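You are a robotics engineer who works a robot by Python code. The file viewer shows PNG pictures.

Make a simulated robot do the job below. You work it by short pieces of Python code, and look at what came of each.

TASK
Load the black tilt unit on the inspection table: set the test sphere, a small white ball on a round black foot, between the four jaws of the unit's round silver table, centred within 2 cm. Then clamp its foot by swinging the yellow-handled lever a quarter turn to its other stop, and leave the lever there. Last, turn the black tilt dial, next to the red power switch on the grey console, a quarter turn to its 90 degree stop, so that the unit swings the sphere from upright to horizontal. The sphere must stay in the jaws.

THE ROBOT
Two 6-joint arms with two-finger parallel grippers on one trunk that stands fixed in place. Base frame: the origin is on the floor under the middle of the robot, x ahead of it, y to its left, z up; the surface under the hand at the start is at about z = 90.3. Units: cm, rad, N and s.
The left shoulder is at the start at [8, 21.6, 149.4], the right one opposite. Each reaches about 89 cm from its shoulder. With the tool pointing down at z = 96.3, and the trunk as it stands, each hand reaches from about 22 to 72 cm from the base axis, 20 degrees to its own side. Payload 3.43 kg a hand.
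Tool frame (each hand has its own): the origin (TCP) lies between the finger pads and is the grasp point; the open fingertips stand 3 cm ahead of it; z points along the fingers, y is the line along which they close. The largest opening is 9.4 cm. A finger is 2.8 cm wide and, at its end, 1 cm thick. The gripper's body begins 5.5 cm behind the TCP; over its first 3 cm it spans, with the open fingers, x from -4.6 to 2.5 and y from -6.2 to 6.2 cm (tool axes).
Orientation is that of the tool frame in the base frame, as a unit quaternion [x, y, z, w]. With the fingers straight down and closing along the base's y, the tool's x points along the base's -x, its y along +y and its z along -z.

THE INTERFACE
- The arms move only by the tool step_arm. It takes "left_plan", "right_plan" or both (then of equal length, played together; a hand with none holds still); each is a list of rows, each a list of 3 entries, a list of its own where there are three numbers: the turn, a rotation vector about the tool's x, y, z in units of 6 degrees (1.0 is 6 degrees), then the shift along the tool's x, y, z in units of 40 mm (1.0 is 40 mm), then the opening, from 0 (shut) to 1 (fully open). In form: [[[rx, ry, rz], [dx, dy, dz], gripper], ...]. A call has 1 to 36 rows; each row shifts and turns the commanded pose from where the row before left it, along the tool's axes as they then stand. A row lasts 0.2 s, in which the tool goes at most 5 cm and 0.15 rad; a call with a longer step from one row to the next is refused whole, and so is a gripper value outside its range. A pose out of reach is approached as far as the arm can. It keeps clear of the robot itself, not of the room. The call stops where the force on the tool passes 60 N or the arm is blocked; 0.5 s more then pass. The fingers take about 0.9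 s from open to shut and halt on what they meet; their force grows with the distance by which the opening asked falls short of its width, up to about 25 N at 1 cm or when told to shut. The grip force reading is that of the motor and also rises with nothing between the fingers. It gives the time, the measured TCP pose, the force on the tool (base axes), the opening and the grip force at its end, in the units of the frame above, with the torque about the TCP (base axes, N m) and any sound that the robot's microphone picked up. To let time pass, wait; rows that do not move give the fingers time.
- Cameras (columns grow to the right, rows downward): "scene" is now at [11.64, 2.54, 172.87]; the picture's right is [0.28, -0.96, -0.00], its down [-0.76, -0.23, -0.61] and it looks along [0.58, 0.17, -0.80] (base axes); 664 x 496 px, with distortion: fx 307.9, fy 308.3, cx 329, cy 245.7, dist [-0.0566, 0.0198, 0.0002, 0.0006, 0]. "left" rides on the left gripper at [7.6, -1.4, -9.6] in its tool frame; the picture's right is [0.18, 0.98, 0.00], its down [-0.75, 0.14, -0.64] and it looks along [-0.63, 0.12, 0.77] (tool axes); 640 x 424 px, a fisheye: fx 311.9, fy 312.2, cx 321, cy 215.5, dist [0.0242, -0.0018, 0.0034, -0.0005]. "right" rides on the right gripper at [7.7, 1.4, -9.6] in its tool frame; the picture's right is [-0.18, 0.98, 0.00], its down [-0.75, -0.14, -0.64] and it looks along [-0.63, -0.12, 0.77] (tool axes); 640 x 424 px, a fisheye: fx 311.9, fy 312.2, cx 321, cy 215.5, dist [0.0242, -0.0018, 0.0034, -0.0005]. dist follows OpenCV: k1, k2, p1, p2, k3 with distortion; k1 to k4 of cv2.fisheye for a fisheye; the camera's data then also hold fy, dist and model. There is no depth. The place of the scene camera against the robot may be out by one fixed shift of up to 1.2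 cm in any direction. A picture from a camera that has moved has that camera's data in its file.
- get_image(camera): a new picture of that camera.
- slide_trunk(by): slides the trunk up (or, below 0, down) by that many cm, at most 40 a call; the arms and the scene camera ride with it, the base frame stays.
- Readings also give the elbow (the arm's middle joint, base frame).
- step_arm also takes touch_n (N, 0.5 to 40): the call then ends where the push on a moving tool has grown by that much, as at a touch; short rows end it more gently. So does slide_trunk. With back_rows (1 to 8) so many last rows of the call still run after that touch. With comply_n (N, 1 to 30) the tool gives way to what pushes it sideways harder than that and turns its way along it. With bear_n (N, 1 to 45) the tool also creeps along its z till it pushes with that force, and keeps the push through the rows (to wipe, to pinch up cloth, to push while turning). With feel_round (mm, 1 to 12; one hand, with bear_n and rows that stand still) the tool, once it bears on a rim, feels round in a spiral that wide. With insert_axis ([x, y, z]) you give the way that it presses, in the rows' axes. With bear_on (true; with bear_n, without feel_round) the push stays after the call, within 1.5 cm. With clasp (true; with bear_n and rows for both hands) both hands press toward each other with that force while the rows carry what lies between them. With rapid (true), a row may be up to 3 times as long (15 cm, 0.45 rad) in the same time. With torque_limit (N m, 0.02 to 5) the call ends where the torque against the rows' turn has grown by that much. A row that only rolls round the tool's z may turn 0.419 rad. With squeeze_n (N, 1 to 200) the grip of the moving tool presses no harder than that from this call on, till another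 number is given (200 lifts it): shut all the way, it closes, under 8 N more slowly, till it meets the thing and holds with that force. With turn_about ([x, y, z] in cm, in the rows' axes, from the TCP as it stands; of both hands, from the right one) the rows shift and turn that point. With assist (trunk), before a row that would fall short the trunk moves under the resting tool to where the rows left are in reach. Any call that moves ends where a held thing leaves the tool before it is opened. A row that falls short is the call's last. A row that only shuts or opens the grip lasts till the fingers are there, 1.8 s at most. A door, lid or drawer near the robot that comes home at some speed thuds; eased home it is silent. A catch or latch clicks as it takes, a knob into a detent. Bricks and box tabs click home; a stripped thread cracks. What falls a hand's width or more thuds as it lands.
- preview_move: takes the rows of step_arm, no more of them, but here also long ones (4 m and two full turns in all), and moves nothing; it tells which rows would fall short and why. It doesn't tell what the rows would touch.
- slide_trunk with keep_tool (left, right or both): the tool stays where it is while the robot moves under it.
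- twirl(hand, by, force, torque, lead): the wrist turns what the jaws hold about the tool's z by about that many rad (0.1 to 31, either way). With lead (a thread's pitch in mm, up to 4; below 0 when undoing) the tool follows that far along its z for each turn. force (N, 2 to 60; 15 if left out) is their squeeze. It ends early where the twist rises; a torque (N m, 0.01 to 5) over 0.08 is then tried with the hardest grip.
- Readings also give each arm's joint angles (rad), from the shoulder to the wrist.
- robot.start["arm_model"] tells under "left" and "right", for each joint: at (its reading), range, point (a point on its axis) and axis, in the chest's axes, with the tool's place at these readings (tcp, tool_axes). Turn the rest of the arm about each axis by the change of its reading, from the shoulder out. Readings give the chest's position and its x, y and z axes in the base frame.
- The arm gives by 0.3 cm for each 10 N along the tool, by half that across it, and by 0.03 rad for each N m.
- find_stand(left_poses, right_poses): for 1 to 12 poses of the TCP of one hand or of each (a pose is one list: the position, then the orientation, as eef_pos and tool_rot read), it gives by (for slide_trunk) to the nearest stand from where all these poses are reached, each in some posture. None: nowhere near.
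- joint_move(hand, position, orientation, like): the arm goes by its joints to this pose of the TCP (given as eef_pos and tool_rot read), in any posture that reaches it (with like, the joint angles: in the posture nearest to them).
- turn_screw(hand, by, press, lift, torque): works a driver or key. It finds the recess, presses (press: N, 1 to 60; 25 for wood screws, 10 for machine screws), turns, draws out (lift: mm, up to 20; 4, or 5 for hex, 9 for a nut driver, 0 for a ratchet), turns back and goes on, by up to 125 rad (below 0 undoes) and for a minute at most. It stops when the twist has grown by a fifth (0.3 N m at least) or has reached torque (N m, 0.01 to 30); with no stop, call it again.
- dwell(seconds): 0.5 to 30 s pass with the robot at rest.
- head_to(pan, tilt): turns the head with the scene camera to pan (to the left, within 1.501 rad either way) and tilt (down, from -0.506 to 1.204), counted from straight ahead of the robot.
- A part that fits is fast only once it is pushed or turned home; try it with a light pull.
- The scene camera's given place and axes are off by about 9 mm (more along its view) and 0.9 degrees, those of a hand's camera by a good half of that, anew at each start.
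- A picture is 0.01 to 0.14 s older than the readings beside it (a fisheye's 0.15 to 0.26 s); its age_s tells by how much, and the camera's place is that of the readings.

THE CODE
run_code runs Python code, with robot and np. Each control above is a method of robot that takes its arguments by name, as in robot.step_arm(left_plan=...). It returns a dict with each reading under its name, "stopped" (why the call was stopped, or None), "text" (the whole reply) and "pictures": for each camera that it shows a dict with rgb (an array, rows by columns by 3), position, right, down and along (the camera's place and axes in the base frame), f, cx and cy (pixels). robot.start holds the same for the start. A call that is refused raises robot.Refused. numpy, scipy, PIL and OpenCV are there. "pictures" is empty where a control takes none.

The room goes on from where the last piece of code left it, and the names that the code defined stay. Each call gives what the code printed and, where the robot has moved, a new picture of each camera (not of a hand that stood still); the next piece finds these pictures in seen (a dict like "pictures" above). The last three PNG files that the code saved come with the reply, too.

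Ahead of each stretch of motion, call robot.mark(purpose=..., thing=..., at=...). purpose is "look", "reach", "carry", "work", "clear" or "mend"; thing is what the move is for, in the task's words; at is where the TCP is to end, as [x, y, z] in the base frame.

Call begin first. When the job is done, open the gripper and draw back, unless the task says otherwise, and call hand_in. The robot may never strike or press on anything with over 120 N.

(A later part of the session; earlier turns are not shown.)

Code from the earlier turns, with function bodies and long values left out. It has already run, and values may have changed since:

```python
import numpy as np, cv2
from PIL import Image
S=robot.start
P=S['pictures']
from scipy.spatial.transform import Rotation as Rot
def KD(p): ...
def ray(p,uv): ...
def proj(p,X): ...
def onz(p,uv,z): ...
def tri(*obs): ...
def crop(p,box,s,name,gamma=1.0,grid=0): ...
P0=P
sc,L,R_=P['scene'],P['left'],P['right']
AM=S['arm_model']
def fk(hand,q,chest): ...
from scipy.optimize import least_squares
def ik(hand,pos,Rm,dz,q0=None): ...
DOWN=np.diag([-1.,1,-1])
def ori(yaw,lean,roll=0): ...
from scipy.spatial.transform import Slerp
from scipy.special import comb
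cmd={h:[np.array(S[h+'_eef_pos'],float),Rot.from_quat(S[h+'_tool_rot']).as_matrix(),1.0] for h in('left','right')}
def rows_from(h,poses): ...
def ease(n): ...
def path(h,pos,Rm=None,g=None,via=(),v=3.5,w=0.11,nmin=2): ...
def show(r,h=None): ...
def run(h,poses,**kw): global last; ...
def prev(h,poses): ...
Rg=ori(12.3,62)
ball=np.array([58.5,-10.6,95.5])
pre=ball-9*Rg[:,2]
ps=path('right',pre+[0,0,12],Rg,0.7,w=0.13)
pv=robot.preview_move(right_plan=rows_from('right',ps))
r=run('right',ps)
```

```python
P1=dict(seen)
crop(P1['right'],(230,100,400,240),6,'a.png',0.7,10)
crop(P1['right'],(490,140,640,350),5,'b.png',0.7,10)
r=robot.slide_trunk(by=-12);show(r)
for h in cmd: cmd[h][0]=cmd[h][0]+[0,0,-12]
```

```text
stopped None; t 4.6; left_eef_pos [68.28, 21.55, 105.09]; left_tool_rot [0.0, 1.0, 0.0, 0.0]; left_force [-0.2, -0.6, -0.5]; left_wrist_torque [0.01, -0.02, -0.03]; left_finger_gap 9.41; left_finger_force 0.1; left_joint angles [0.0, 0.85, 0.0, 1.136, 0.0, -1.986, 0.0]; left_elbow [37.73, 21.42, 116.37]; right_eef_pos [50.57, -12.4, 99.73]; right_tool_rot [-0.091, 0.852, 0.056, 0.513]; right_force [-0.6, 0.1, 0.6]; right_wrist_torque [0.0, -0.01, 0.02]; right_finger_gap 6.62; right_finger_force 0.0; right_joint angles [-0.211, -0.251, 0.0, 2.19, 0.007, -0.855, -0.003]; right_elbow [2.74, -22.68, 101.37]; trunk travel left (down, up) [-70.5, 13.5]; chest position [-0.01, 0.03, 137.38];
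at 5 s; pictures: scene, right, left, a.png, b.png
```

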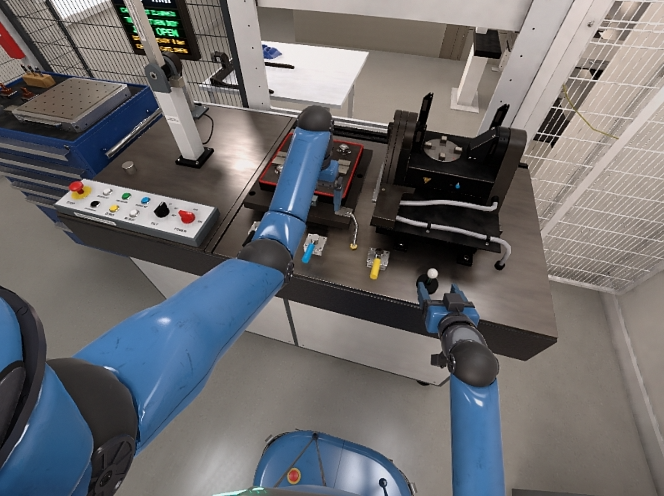

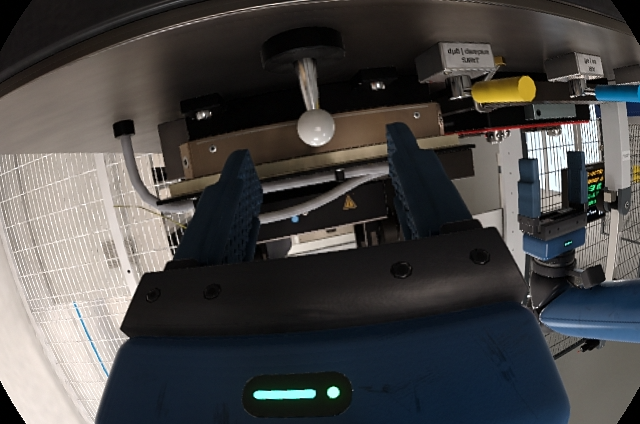

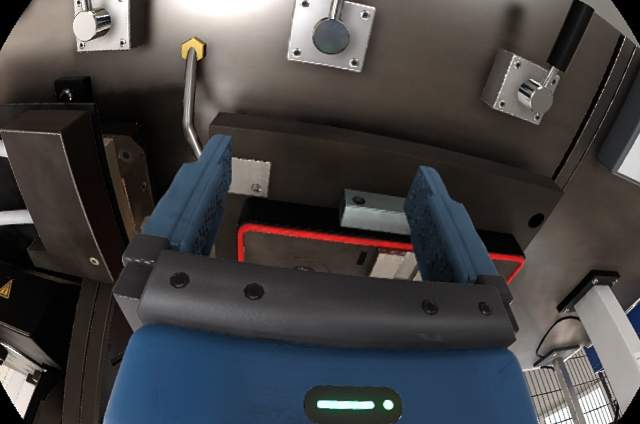

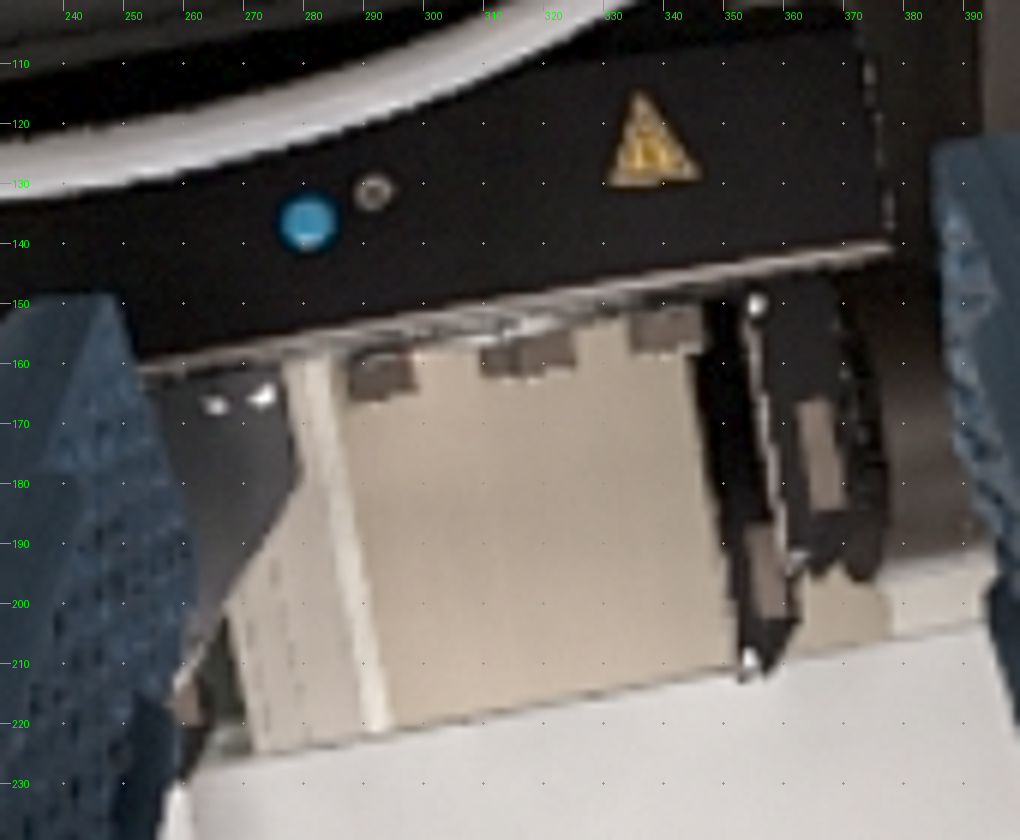

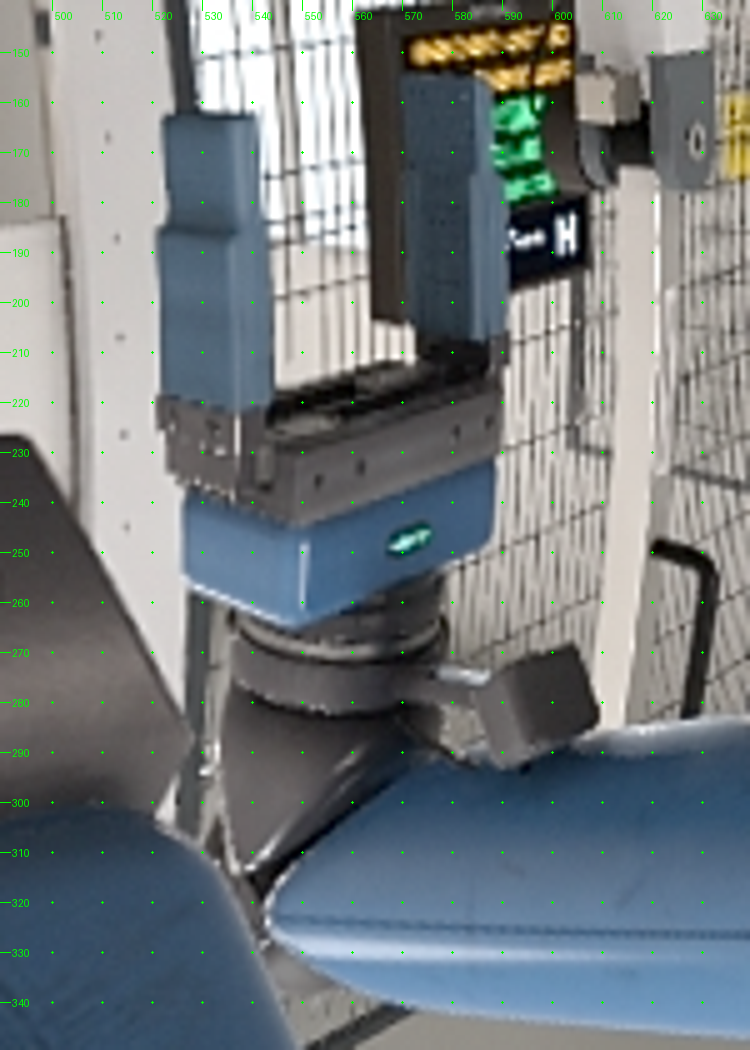

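```python
P2=dict(seen)
crop(P2['right'],(245,15,365,160),8,'a.png',0.55,10)
crop(P2['right'],(405,25,550,120),8,'b.png',0.7,10)
crop(P2['scene'],(340,225,460,310),9,'c.png',0.6,10)
print(P2['right']['position'],P2['scene']['position'])
```

```text
[ 38.63 -13.55  97.32] [ 11.59   2.53 160.89]
at 5 s; pictures: a.png, b.png, c.png
```

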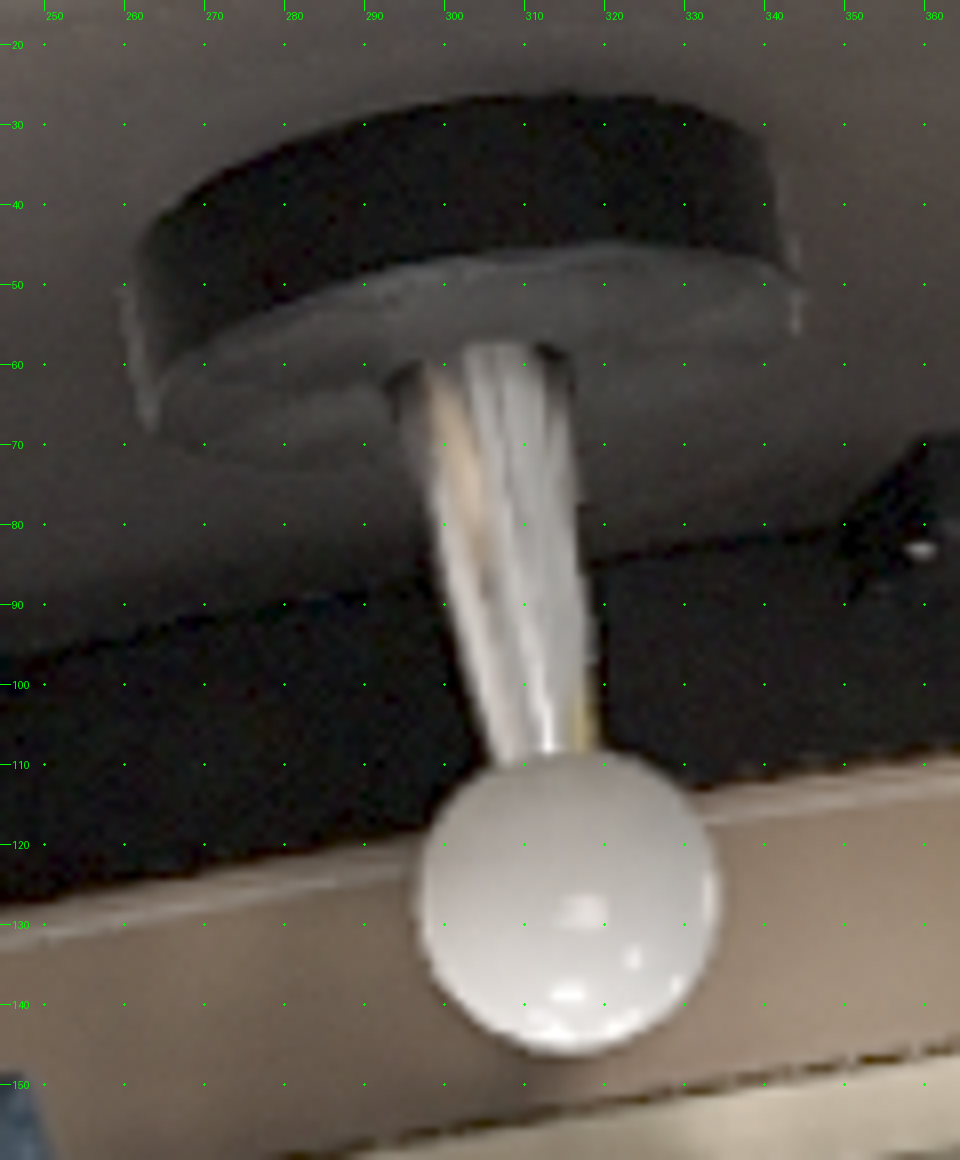

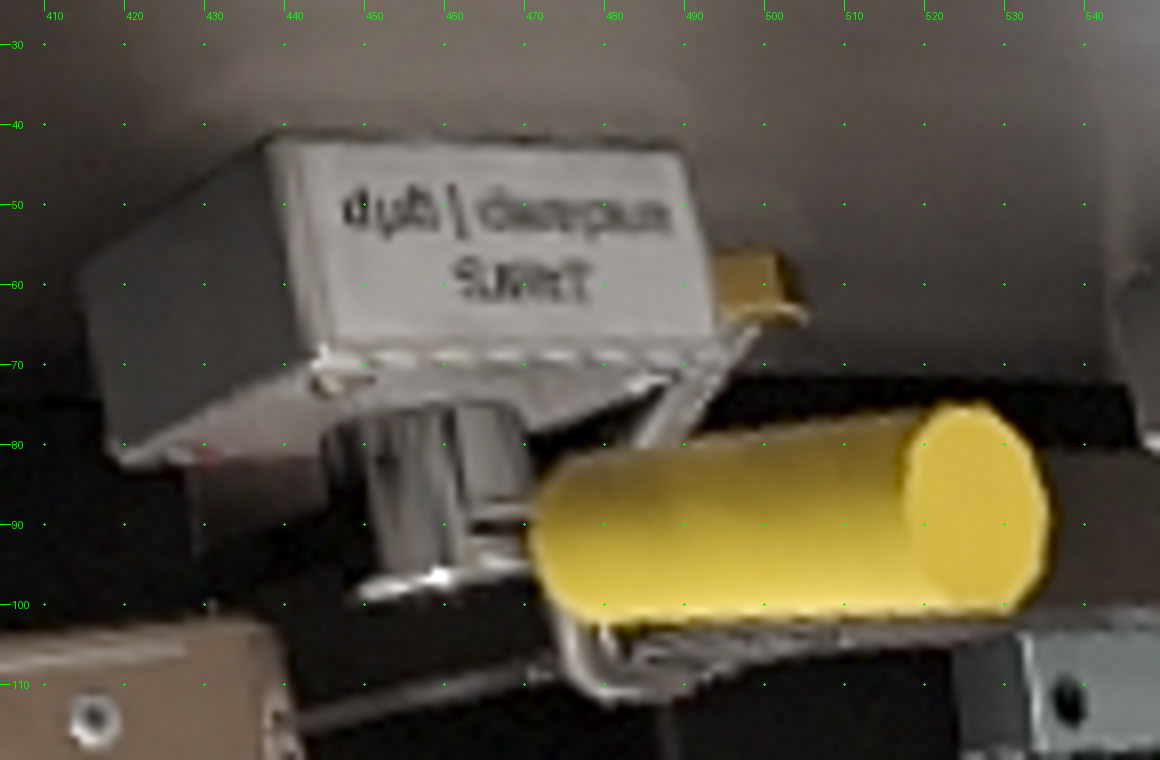

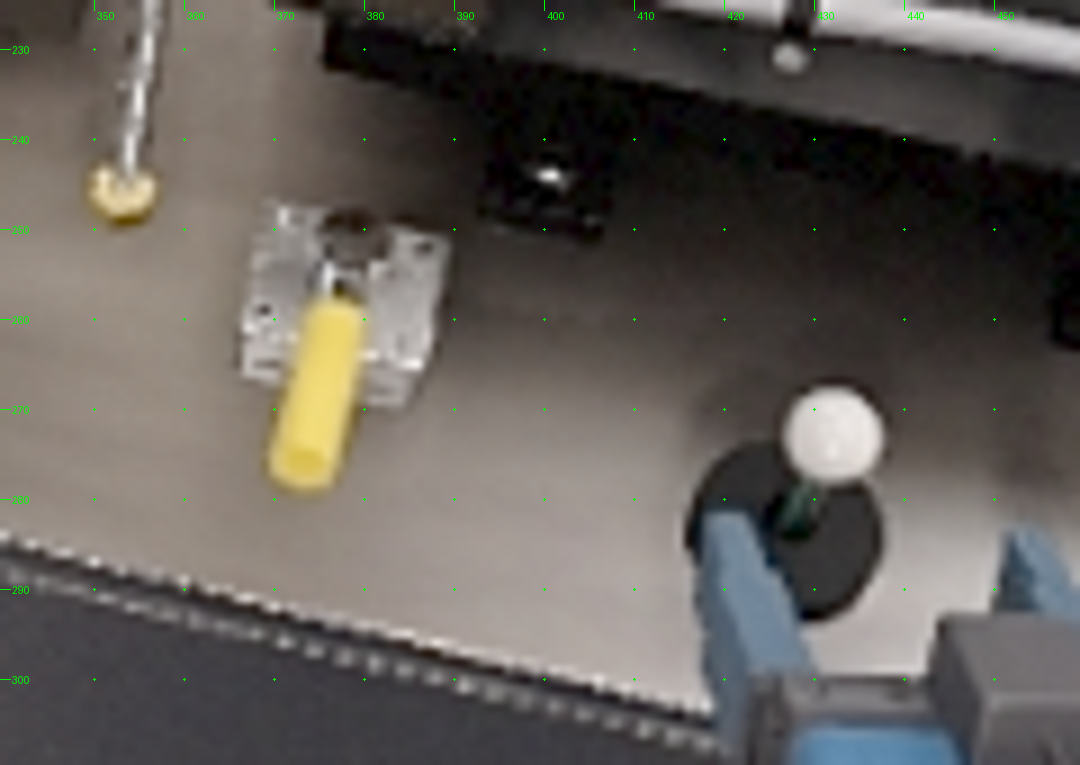

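```python
crop(P2['scene'],(375,85,535,215),8,'a.png',0.55,10)
crop(P2['left'],(0,0,400,310),3.5,'b.png',0.6,20)
crop(P2['right'],(150,90,470,270),4.5,'c.png',0.55,20)
```

```text
at 5 s; pictures: a.png, b.png, c.png
```

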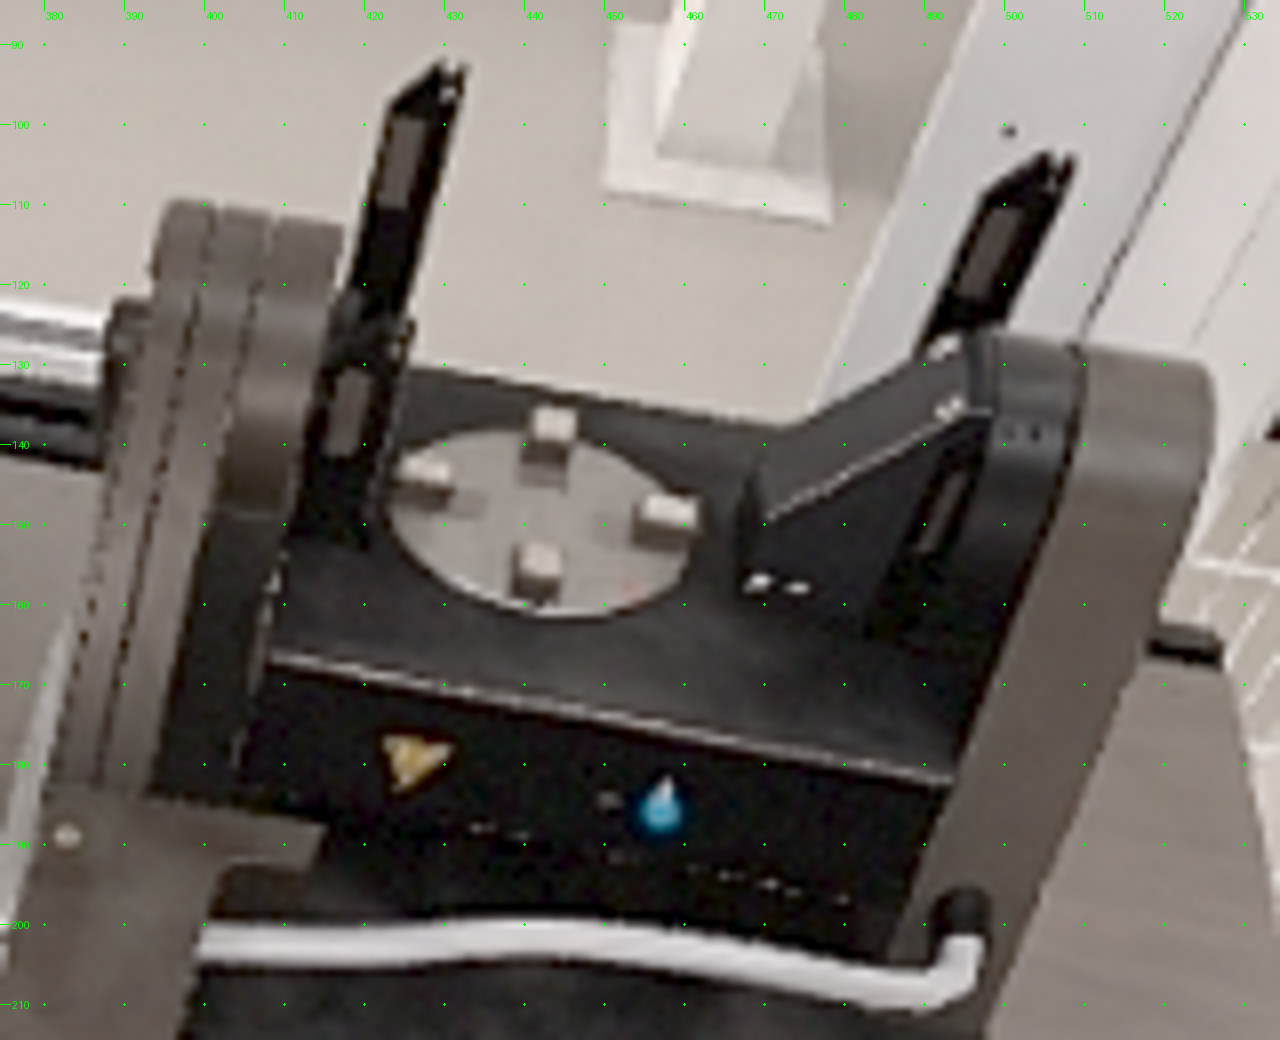

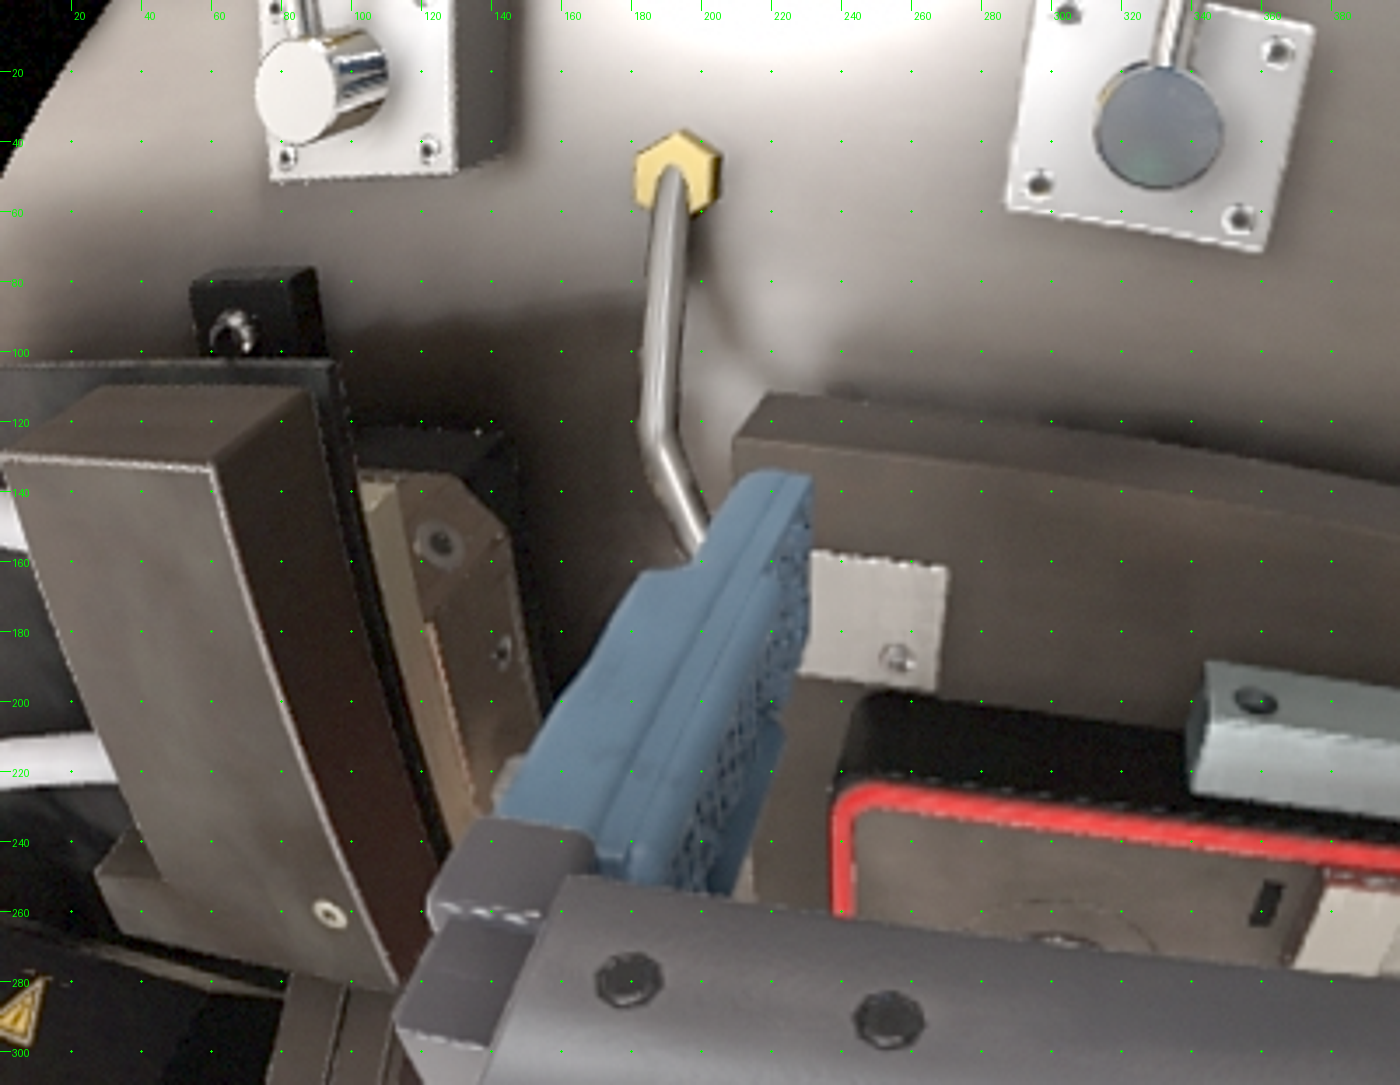

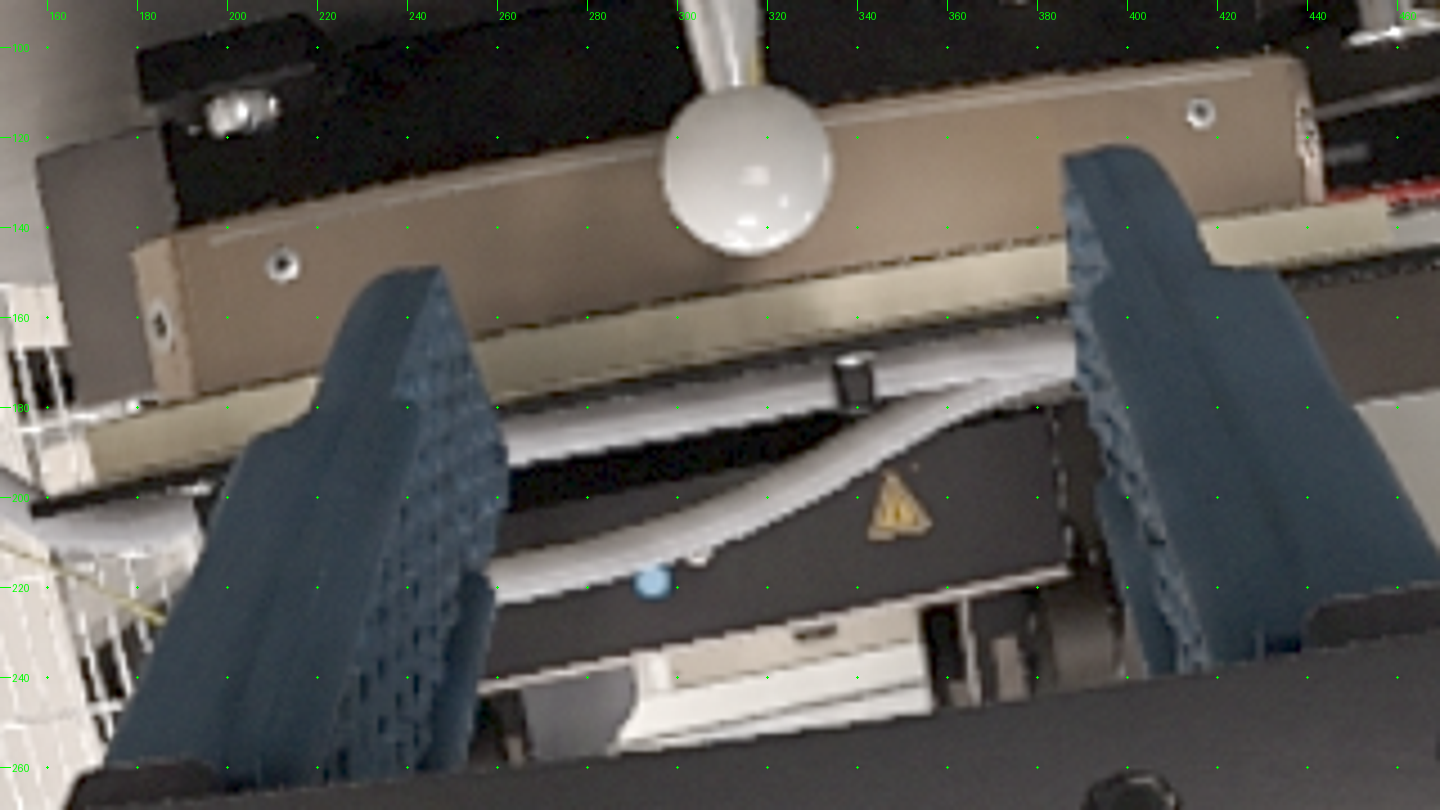

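```python
V={'S0':P0['scene'],'S2':P2['scene'],'L0':P0['left'],'L2':P2['left'],'R0':P0['right'],'R1':P1['right'],'R2':P2['right']}
F={
'led':dict(S0=(444,216.8),S2=(457,185.7),L0=(15.3,195),R1=(280.8,136.5),R2=(294.5,218.7)),
'tri':dict(S0=(416.3,210),S2=(426.2,179.3),L0=(66,208),L2=(5.5,290),R1=(337.7,124.5),R2=(348.7,203.3)),
'brass':dict(S0=(350.7,268.6),S2=(353.3,245.2),L0=(229.8,32),L2=(192.3,50.5),R0=(565,24)),
'corner':dict(S0=(399.7,199),S2=(407.5,166.3),L0=(89,233),R0=(566,229),R1=(377.5,141),R2=(387,216.5)),
'screw2':dict(S0=(377.6,218),S2=(382.8,188.8),L0=(151.3,174),L2=(93.7,260.8),R0=(581.6,158.5)),
'pFR':dict(S0=(381,275),S2=(386.8,252),L0=(146.3,24.2),L2=(81.3,44.5),R0=(512,15.5)),
'pFL':dict(S0=(367,272.5),L0=(179.8,24.2),L2=(122,42.3),R0=(541.6,17)),
'hub':dict(S2=(378.8,250.5),L0=(154,11),L2=(84,26.2),R2=(461,96.5)),
'ball':dict(S0=(420.7,295.8),S2=(432.1,272.8),R2=(315.6,127)),
'levend':dict(S0=(368.3,298.7),S2=(373.3,276.3),R2=(526.6,88)),
'pscrew':dict(L0=(274,128),L2=(256,187.7),R0=(608.7,104)),
'clip':dict(S0=(417,257.2),S2=(427.2,230.8),L0=(52,77.7),R0=(468,69.7)),
'mastlo':dict(S0=(410,184),L0=(91,277),R1=(355.5,150.3)),
'masthi':dict(S0=(420.3,136),S2=(430.6,96),L0=(85,394.5),R1=(354.3,209.5)),
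'jawF':dict(S0=(430.4,187.8),S2=(441.6,154.3),L0=(44,266),R1=(320.5,161.3)),
'jawR':dict(S0=(445.3,182),S2=(458,148.4),L0=(34.5,280),R1=(293.3,165.6)),
'jawL':dict(S0=(418.3,176.8),S2=(427.6,143.1),R1=(340.5,157.8)),
'jawB':dict(S0=(432.9,170.6),S2=(443.7,137.2),R1=(314.5,162.2)),
'blk':dict(S0=(368,244.3),L0=(150.5,71.5),L2=(60.3,133),R0=(607.7,65)),
}
def corr(p,e):
    Rm=np.stack([p['right'],p['down'],p['along']],1);q=dict(p)
    q['position']=np.array(p['position'])+Rm@e[:3]
    R2=Rm@Rot.from_rotvec(e[3:]).as_matrix()
    q['right'],q['down'],q['along']=R2.T;return q
def BA(verbose=True,extra=None):
    global E,X
    names=list(F)
    x0=np.r_[np.zeros(18),np.concatenate([tri(*[(V[v],uv) for v,uv in F[n].items()])[0] for n in names])]
    def f(x):
        e={'S':x[:6],'L':x[6:12],'R':x[12:18]};W={v:corr(V[v],e[v[0]]) for v in V};res=[]
        for i,n in enumerate(names):
            for v,uv in F[n].items(): res+=list((proj(W[v],x[18+3*i:21+3*i])[0]-uv)/0.7)
        res+=list(x[:6]/np.r_[[.7]*3,[.01]*3])+list(x[6:18]/np.tile(np.r_[[.3]*3,[.006]*3],2))
        if extra: res+=list(extra(W,{n:x[18+3*i:21+3*i] for i,n in enumerate(names)}))
        return np.array(res)
    r=least_squares(f,x0,loss='soft_l1',f_scale=1.5);x=r.x
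    E={'S':x[:6],'L':x[6:12],'R':x[12:18]};X={n:x[18+3*i:21+3*i] for i,n in enumerate(names)}
    sd=np.sqrt(np.diag(np.linalg.inv(r.jac.T@r.jac)))
    for k in E: print(k,E[k][:3],np.degrees(E[k][3:]))
    if verbose:
      for i,n in enumerate(names): print(n,X[n],sd[18+3*i:21+3*i],{v:round(float(np.linalg.norm(proj(C(v),X[n])[0]-uv)),1) for v,uv in F[n].items()})
def C(v): return corr(V[v],E[v[0]])
BA()
print('centre',sum(X['jaw'+k] for k in 'FRLB')/4)
```

```text
S [ 0.35  0.17 -0.49] [0.17 0.05 0.09]
L [ 0.29 -0.03 -1.51] [ 0.22 -0.24  0.21]
R [ 0.04  0.84 -0.94] [0.51 0.22 0.05]
led [ 80.43 -13.15 106.45] [0.22 0.3  0.21] {'S0': 0.2, 'S2': 0.2, 'L0': 0.4, 'R1': 1.9, 'R2': 2.2}
tri [ 81.39  -4.98 105.99] [0.2  0.29 0.2 ] {'S0': 0.3, 'S2': 0.2, 'L0': 0.2, 'L2': 0.5, 'R1': 2.0, 'R2': 2.8}
brass [64.81 10.73 91.02] [0.18 0.27 0.18] {'S0': 0.3, 'S2': 0.8, 'L0': 0.3, 'L2': 0.3, 'R0': 0.8}
corner [ 81.3    0.54 109.03] [0.21 0.27 0.19] {'S0': 0.5, 'S2': 0.8, 'L0': 0.4, 'R0': 0.1, 'R1': 2.4, 'R2': 2.8}
screw2 [ 77.48   5.92 103.  ] [0.2  0.27 0.18] {'S0': 0.1, 'S2': 0.1, 'L0': 0.2, 'L2': 0.4, 'R0': 0.3}
pFR [63.91  1.06 92.93] [0.16 0.26 0.16] {'S0': 0.3, 'S2': 0.3, 'L0': 0.6, 'L2': 0.5, 'R0': 0.2}
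pFL [63.88  5.32 92.92] [0.17 0.26 0.17] {'S0': 0.5, 'L0': 0.8, 'L2': 0.4, 'R0': 0.1}
hub [62.17  2.91 94.57] [0.16 0.26 0.19] {'S2': 1.4, 'L0': 1.3, 'L2': 0.7, 'R2': 0.9}
ball [ 58.25 -11.06  96.11] [0.22 0.25 0.21] {'S0': 0.1, 'S2': 0.0, 'R2': 0.0}
levend [53.74  2.96 95.22] [0.16 0.28 0.2 ] {'S0': 0.2, 'S2': 0.2, 'R2': 0.1}
pscrew [74.57 17.54 94.98] [0.22 0.27 0.21] {'L0': 0.2, 'L2': 0.5, 'R0': 0.5}
clip [ 68.26  -7.89 100.05] [0.17 0.26 0.17] {'S0': 0.2, 'S2': 0.2, 'L0': 0.3, 'R0': 0.2}
mastlo [ 87.63  -1.22 110.1 ] [0.25 0.3  0.22] {'S0': 0.5, 'L0': 0.7, 'R1': 0.9}
masthi [ 96.49  -1.05 121.35] [0.34 0.32 0.25] {'S0': 0.4, 'S2': 0.3, 'L0': 0.7, 'R1': 1.7}
jawF [ 86.44  -7.43 111.06] [0.24 0.3  0.21] {'S0': 0.1, 'S2': 0.1, 'L0': 0.2, 'R1': 0.2}
jawR [ 90.47 -11.62 111.08] [0.28 0.32 0.22] {'S0': 0.0, 'S2': 0.2, 'L0': 0.2, 'R1': 0.1}
jawL [ 90.47  -3.38 111.13] [0.38 0.31 0.24] {'S0': 0.1, 'S2': 0.2, 'R1': 0.2}
jawB [ 94.67  -7.51 111.23] [0.43 0.32 0.25] {'S0': 0.0, 'S2': 0.1, 'R1': 0.1}
blk [ 66.84   6.85 102.9 ] [0.17 0.26 0.16] {'S0': 0.8, 'L0': 0.4, 'L2': 0.1, 'R0': 0.6}
centre [ 90.51  -7.48 111.13]
at 5 s; pictures: none, as the robot has not moved
```

```python
def shot(c): return robot.get_image(camera=c)['pictures'][c]
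a=shot('right');print(a['position'],a['along'],P2['right']['position'],P2['right']['along'],a['age_s'])
def flow(p,q,uv,w=9):
    g=lambda p:cv2.cvtColor(p['rgb'],cv2.COLOR_RGB2GRAY)
    o,st,_=cv2.calcOpticalFlowPyrLK(g(p),g(q),np.array([[uv]],np.float32),None,winSize=(2*w+1,2*w+1));return o[0,0]
for n in F:
    if 'R2' in F[n]: print(n,F[n]['R2'],flow(P2['right'],a,F[n]['R2'],20),proj(C('R2'),X[n]))
for n in F:
    if 'R1' in F[n]: print(n,F[n]['R1'],proj(C('R1'),X[n]))
def tool_pts(pos,q,pts): return np.array(pos)+np.array(pts)@Rot.from_quat(q).as_matrix().T
for v,rd,g in (('R0',S,9.41),('R2',r,6.62)):
    pts=tool_pts(rd['right_eef_pos'],rd['right_tool_rot'],[[x,s*g/2,3] for s in(-1,1) for x in (1.4,-1.4)])
    print(v,proj(V[v],pts).tolist(),'\n',proj(C(v),pts).tolist())
crop(P0['right'],(180,100,470,270),4.5,'a.png',0.55,10)
crop(a,(180,100,470,270),4.5,'b.png',0.55,10)
```

```text
[ 38.63 -13.55  97.32] [0.98 0.09 0.2 ] [ 38.63 -13.55  97.32] [0.98 0.09 0.2 ] 0.181
led (294.5, 218.7) [294.48 218.67] [[295.53 220.66]]
tri (348.7, 203.3) [348.74 203.29] [[350.04 205.77]]
corner (387, 216.5) [387.01 216.49] [[388.38 218.93]]
hub (461, 96.5) [460.97  96.51] [[460.58  97.27]]
ball (315.6, 127) [315.58 127.  ] [[315.63 126.98]]
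levend (526.6, 88) [526.63  88.  ] [[526.68  87.95]]
led (280.8, 136.5) [[279.48 135.17]]
tri (337.7, 124.5) [[336.05 123.36]]
corner (377.5, 141) [[376.37 138.91]]
mastlo (355.5, 150.3) [[355.64 149.37]]
masthi (354.3, 209.5) [[354.4  207.84]]
jawF (320.5, 161.3) [[320.55 161.13]]
jawR (293.3, 165.6) [[293.28 165.47]]
jawL (340.5, 157.8) [[340.64 157.73]]
jawB (314.5, 162.2) [[314.55 162.17]]
R0 [[216.08273222169558, 166.29253952423295], [235.61357902844293, 211.05376707952345], [416.9563169358332, 132.53446084577587], [417.67882537833907, 183.79109469249812]] 
 [[220.77642624374624, 155.61015138875487], [238.39911284002028, 198.9321997131822], [408.1531122417212, 123.2955026334336], [409.95030396170637, 172.25863899364575]]
R2 [[245.5287633994992, 160.07799601582906], [262.868166060196, 206.58549378246119], [389.39045140816677, 135.93786461626183], [392.8311220434534, 187.0729402236763]] 
 [[248.55696217649134, 149.5501838800383], [264.2690510726718, 194.40278995616745], [382.4548153551196, 126.52053989411326], [386.5355883287683, 175.36785215887238]]
at 5 s; pictures: a.png, b.png
```

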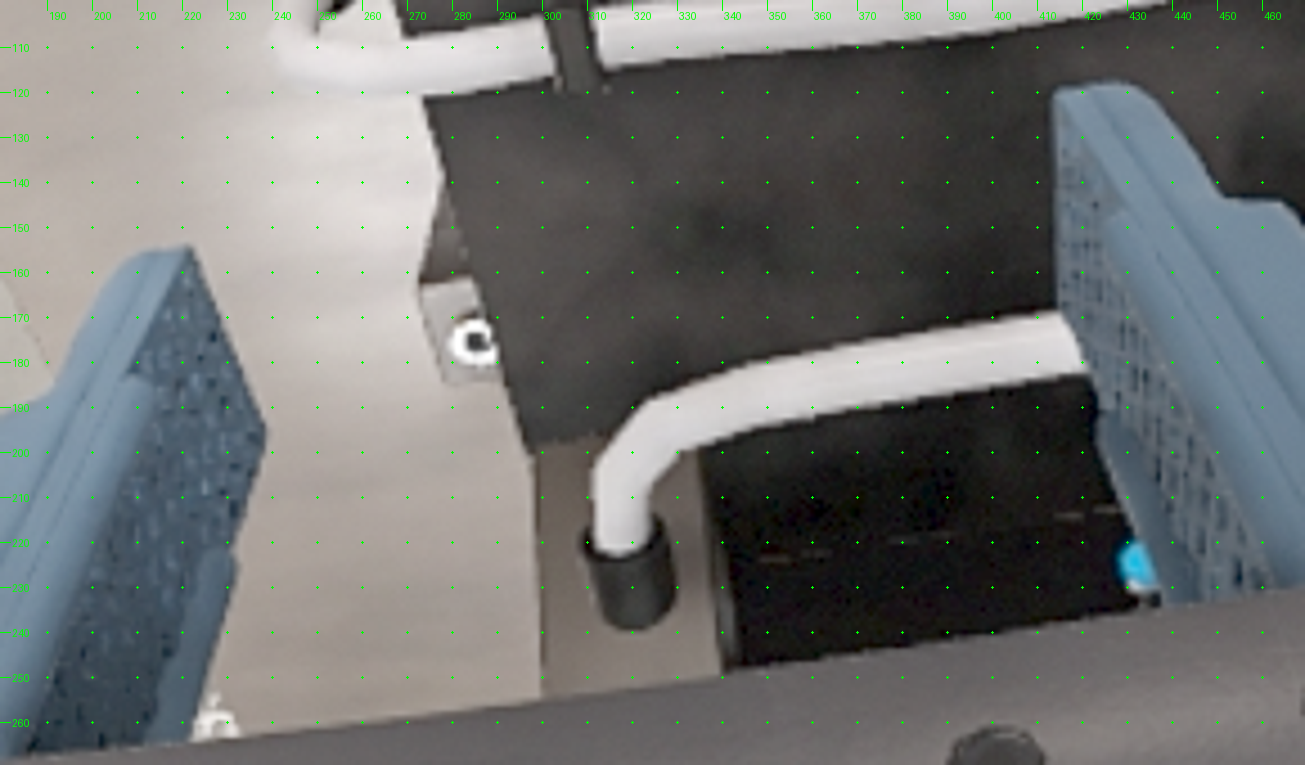

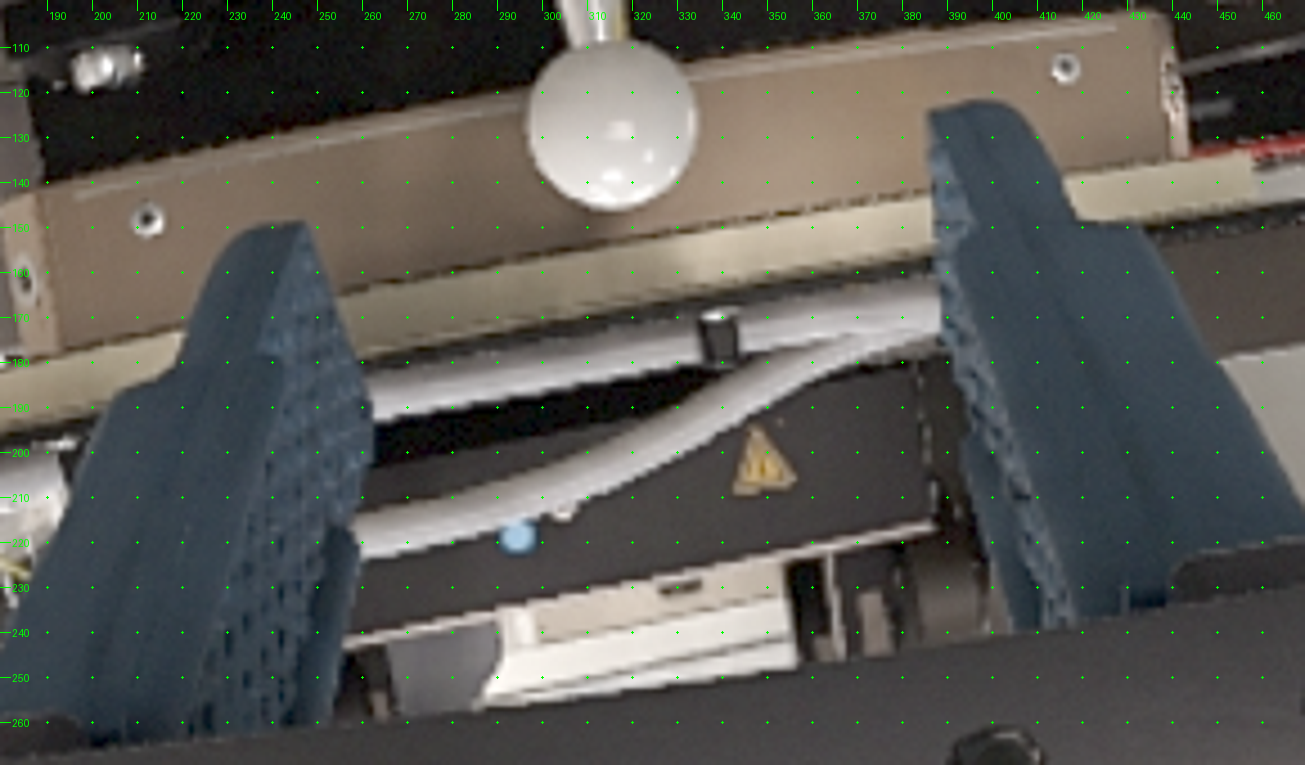

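```python
r2=r
KN=[]  # known points: view, xyz, uv, sigma
def tp(rd,h,pt): return tool_pts(rd[h+'_eef_pos'],rd[h+'_tool_rot'],[pt])[0]
KN+=[('R0',tp(S,'right',[1.4,-4.705,3]),(221.5,154.5),1.5),('R0',tp(S,'right',[-1.4,-4.705,3]),(238.5,196),1.5),('R0',tp(S,'right',[1.4,4.705,3]),(413.7,120),1.5),
     ('R2',tp(r2,'right',[1.4,-3.31,3]),(247,149),1.5),('R2',tp(r2,'right',[1.4,3.31,3]),(386,124.3),1.5),('R2',tp(r2,'right',[-1.4,-3.31,3]),(262.5,192),1.5),
     ('L0',tp(S,'left',[1.4,-4.705,3]),(231.5,135.5),1.5),('L0',tp(S,'left',[1.4,4.705,3]),(419.5,166),1.5)]
def BA(verbose=True,loose=('R1',)):
    global E,X,EV
    names=list(F);nl=len(loose)
    x0=np.r_[np.zeros(18+3*nl),np.concatenate([tri(*[(V[v],uv) for v,uv in F[n].items()])[0] for n in names])];o=18+3*nl
    def cams(x):
        e={'S':x[:6],'L':x[6:12],'R':x[12:18]}
        return {v:corr(V[v],e[v[0]]+(np.r_[0,0,0,x[18+3*loose.index(v):21+3*loose.index(v)]] if v in loose else 0)) for v in V}
    def f(x):
        W=cams(x);res=[]
        for i,n in enumerate(names):
            for v,uv in F[n].items(): res+=list((proj(W[v],x[o+3*i:o+3+3*i])[0]-uv)/0.7)
        for v,Xk,uv,s in KN: res+=list((proj(W[v],Xk)[0]-uv)/s)
        res+=list(x[:6]/np.r_[[.7]*3,[.01]*3])+list(x[6:18]/np.tile(np.r_[[.5]*3,[.006]*3],2))+list(x[18:o]/.01)
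        return np.array(res)
    r=least_squares(f,x0,loss='soft_l1',f_scale=1.5);x=r.x
    E={'S':x[:6],'L':x[6:12],'R':x[12:18]};X={n:x[o+3*i:o+3+3*i] for i,n in enumerate(names)};W=cams(x)
    sd=np.sqrt(np.diag(np.linalg.inv(r.jac.T@r.jac)))
    for k in E: print(k,E[k][:3],np.degrees(E[k][3:]))
    print('loose',np.degrees(x[18:o]))
    if verbose:
      for i,n in enumerate(names): print(n,X[n],sd[o+3*i:o+3+3*i],{v:round(float(np.linalg.norm(proj(W[v],X[n])[0]-uv)),1) for v,uv in F[n].items()})
      print([(v,(proj(W[v],Xk)[0]-uv).round(1).tolist()) for v,Xk,uv,s in KN])
BA()
print('centre',sum(X['jaw'+k] for k in 'FRLB')/4)
c=C('R2');b=X['ball'];d=np.linalg.norm(b-c['position'])
ang=lambda c,u,v:np.arccos(ray(c,u)[1]@ray(c,v)[1])
print('ball dia',2*d*np.sin(ang(c,(296.8,127),(334.4,127))/2))
def circ(cn,r,n=48): t=np.linspace(0,2*np.pi,n);return np.array(cn)+r*np.c_[np.cos(t),np.sin(t),0*t]
def overlay(p,box,s,name,curves,gamma=0.55):
    from PIL import ImageDraw
    crop(p,box,s,name,gamma,10);im=Image.open(name);d=ImageDraw.Draw(im)
    for cv in curves:
        for u,v in proj(p,cv):
            x,y=(u-box[0]+.5)*s,(v-box[1]+.5)*s;d.ellipse([x-1.5,y-1.5,x+1.5,y+1.5],fill=(255,0,0))
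    im.save(name)
overlay(c,(245,15,365,160),7,'a.png',[circ([b[0],b[1],90.3],2.75),circ([b[0],b[1],91.5],2.75)])
overlay(C('S0'),(395,280,440,320),16,'b.png',[circ([b[0],b[1],90.3],2.75),circ([b[0],b[1],91.5],2.75)])
```

```text
S [ 0.61 -0.18  0.2 ] [0.07 0.14 0.3 ]
L [-0.16  0.19 -1.05] [ 0.37 -0.25  0.42]
R [-0.07  0.75 -0.5 ] [0.13 0.27 0.19]
loose [ 0.81 -0.34 -0.63]
led [ 80.59 -13.3  106.34] [0.14 0.11 0.12] {'S0': 0.2, 'S2': 0.1, 'L0': 0.3, 'R1': 0.1, 'R2': 0.2}
tri [ 81.62  -5.18 105.8 ] [0.12 0.1  0.11] {'S0': 0.1, 'S2': 0.3, 'L0': 0.4, 'L2': 0.3, 'R1': 0.3, 'R2': 0.4}
brass [65.23 10.45 90.89] [0.08 0.08 0.14] {'S0': 0.2, 'S2': 0.7, 'L0': 0.1, 'L2': 0.3, 'R0': 0.5}
corner [ 81.53   0.29 108.88] [0.1  0.09 0.1 ] {'S0': 0.4, 'S2': 0.6, 'L0': 0.2, 'R0': 0.1, 'R1': 0.1, 'R2': 0.2}
screw2 [ 77.8    5.65 102.83] [0.1  0.08 0.1 ] {'S0': 0.1, 'S2': 0.1, 'L0': 0.2, 'L2': 0.2, 'R0': 0.2}
pFR [64.31  0.82 92.78] [0.08 0.09 0.11] {'S0': 0.2, 'S2': 0.2, 'L0': 0.4, 'L2': 0.5, 'R0': 0.3}
pFL [64.29  5.06 92.77] [0.08 0.09 0.12] {'S0': 0.5, 'L0': 0.6, 'L2': 0.4, 'R0': 0.3}
hub [62.55  2.85 94.73] [0.08 0.08 0.07] {'S2': 0.5, 'L0': 1.2, 'L2': 0.6, 'R2': 0.3}
ball [ 58.41 -11.14  96.26] [0.2  0.06 0.06] {'S0': 0.1, 'S2': 0.1, 'R2': 0.0}
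levend [54.03  2.75 95.39] [0.14 0.14 0.07] {'S0': 0.3, 'S2': 0.4, 'R2': 0.2}
pscrew [74.93 17.21 94.88] [0.12 0.08 0.16] {'L0': 0.3, 'L2': 0.4, 'R0': 0.4}
clip [68.6  -8.09 99.89] [0.08 0.08 0.12] {'S0': 0.1, 'S2': 0.2, 'L0': 0.3, 'R0': 0.2}
mastlo [ 88.07  -1.6  109.72] [0.19 0.13 0.15] {'S0': 0.3, 'L0': 0.2, 'R1': 0.2}
masthi [ 96.86  -1.41 120.97] [0.28 0.15 0.15] {'S0': 0.3, 'S2': 0.3, 'L0': 0.3, 'R1': 0.5}
jawF [ 86.82  -7.76 110.7 ] [0.18 0.13 0.14] {'S0': 0.3, 'S2': 0.2, 'L0': 0.3, 'R1': 0.3}
jawR [ 90.82 -11.95 110.71] [0.22 0.15 0.16] {'S0': 0.2, 'S2': 0.3, 'L0': 0.2, 'R1': 0.2}
jawL [ 91.08  -3.7  110.64] [0.34 0.15 0.18] {'S0': 0.1, 'S2': 0.2, 'R1': 0.1}
jawB [ 95.24  -7.85 110.75] [0.38 0.16 0.19] {'S0': 0.0, 'S2': 0.0, 'R1': 0.0}
blk [ 67.25   6.57 102.72] [0.07 0.08 0.09] {'S0': 0.7, 'L0': 0.4, 'L2': 0.3, 'R0': 0.1}
[('R0', [-2.0, -0.7]), ('R0', [-0.7, 2.2]), ('R0', [-1.2, 0.3]), ('R2', [1.1, -1.5]), ('R2', [0.1, -0.7]), ('R2', [1.9, 1.5]), ('L0', [0.9, 0.6]), ('L0', [-0.7, 0.1])]
centre [ 90.99  -7.81 110.7 ]
ball dia 2.4488188302994254
at 5 s; pictures: a.png, b.png
```

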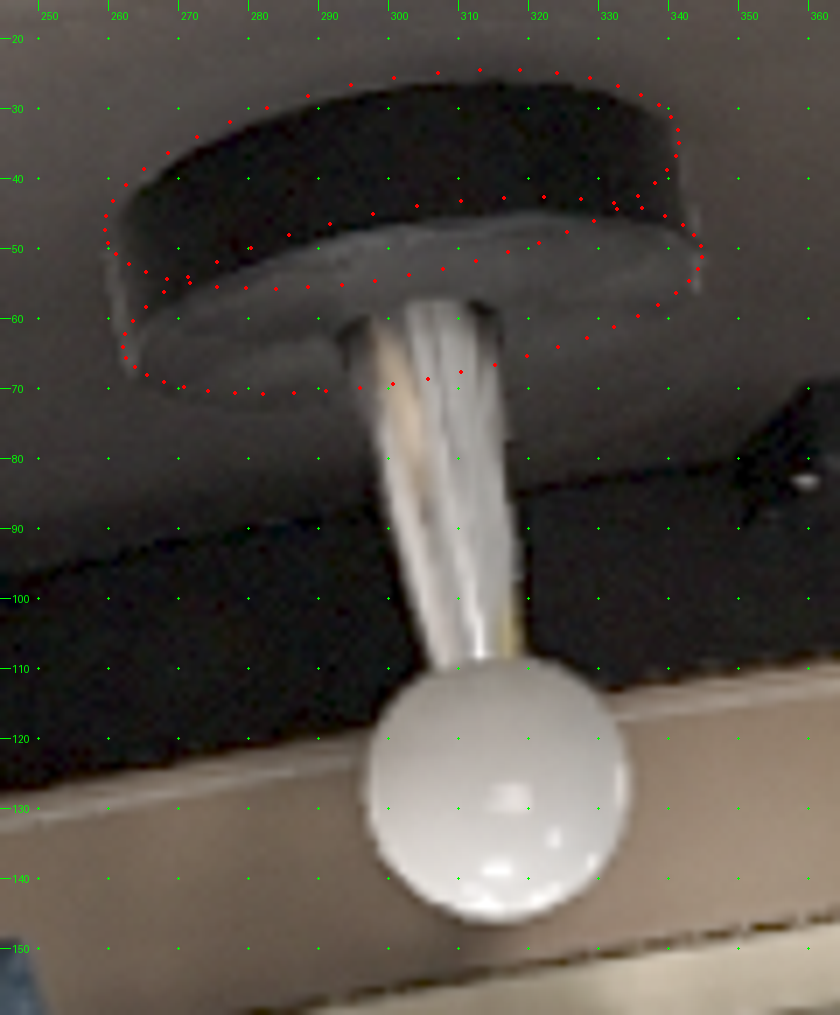

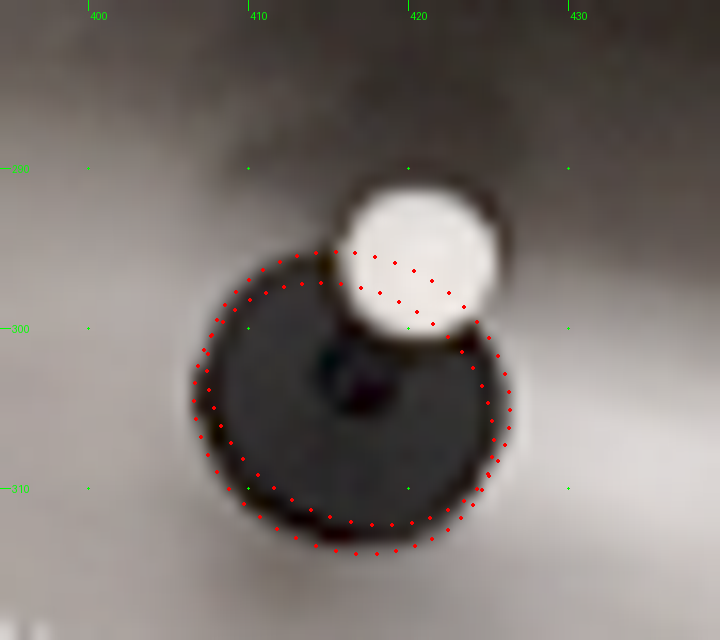

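```python
def sync(h,rd): cmd[h][0]=np.array(rd[h+'_eef_pos'],float)
ball=np.array([58.5,-11.13,96.25])
gp=ball-1.0*Rg[:,2]
print(cmd['right'][0],r2['right_eef_pos'])
cmd['right'][0]=(cmd['right'][0]+np.array(r2['right_eef_pos']))/2
robot.mark(purpose='reach',thing='test sphere',at=gp.tolist())
ps=path('right',gp,Rg,0.55,v=2.5)
ps+=[(gp,Rg,0.55),(gp,Rg,0.0)]
r=run('right',ps);print(gp)
```

```text
[ 50.74 -12.29  99.73] [50.57, -12.4, 99.73]
stopped None; t 7.5; right_eef_pos [57.54, -11.3, 96.59]; right_tool_rot [-0.092, 0.852, 0.057, 0.511]; right_force [-0.5, 0.1, 0.5]; right_mean force [0.1, 0.0, 0.05]; right_wrist_torque [0.02, -0.01, 0.01]; right_finger_gap 2.39; right_finger_force 25.0; right_joint angles [-0.195, -0.073, 0.0, 1.929, 0.028, -0.771, -0.026]; right_elbow [8.98, -21.24, 101.08]; right joints allow a turn about the tool's z of [2.967, -2.967]; trunk travel left (down, up) [-70.5, 13.5]; chest position [0.04, 0.04, 137.38]; 
[ 57.64 -11.32  96.72]
at 8 s; pictures: scene, right
```

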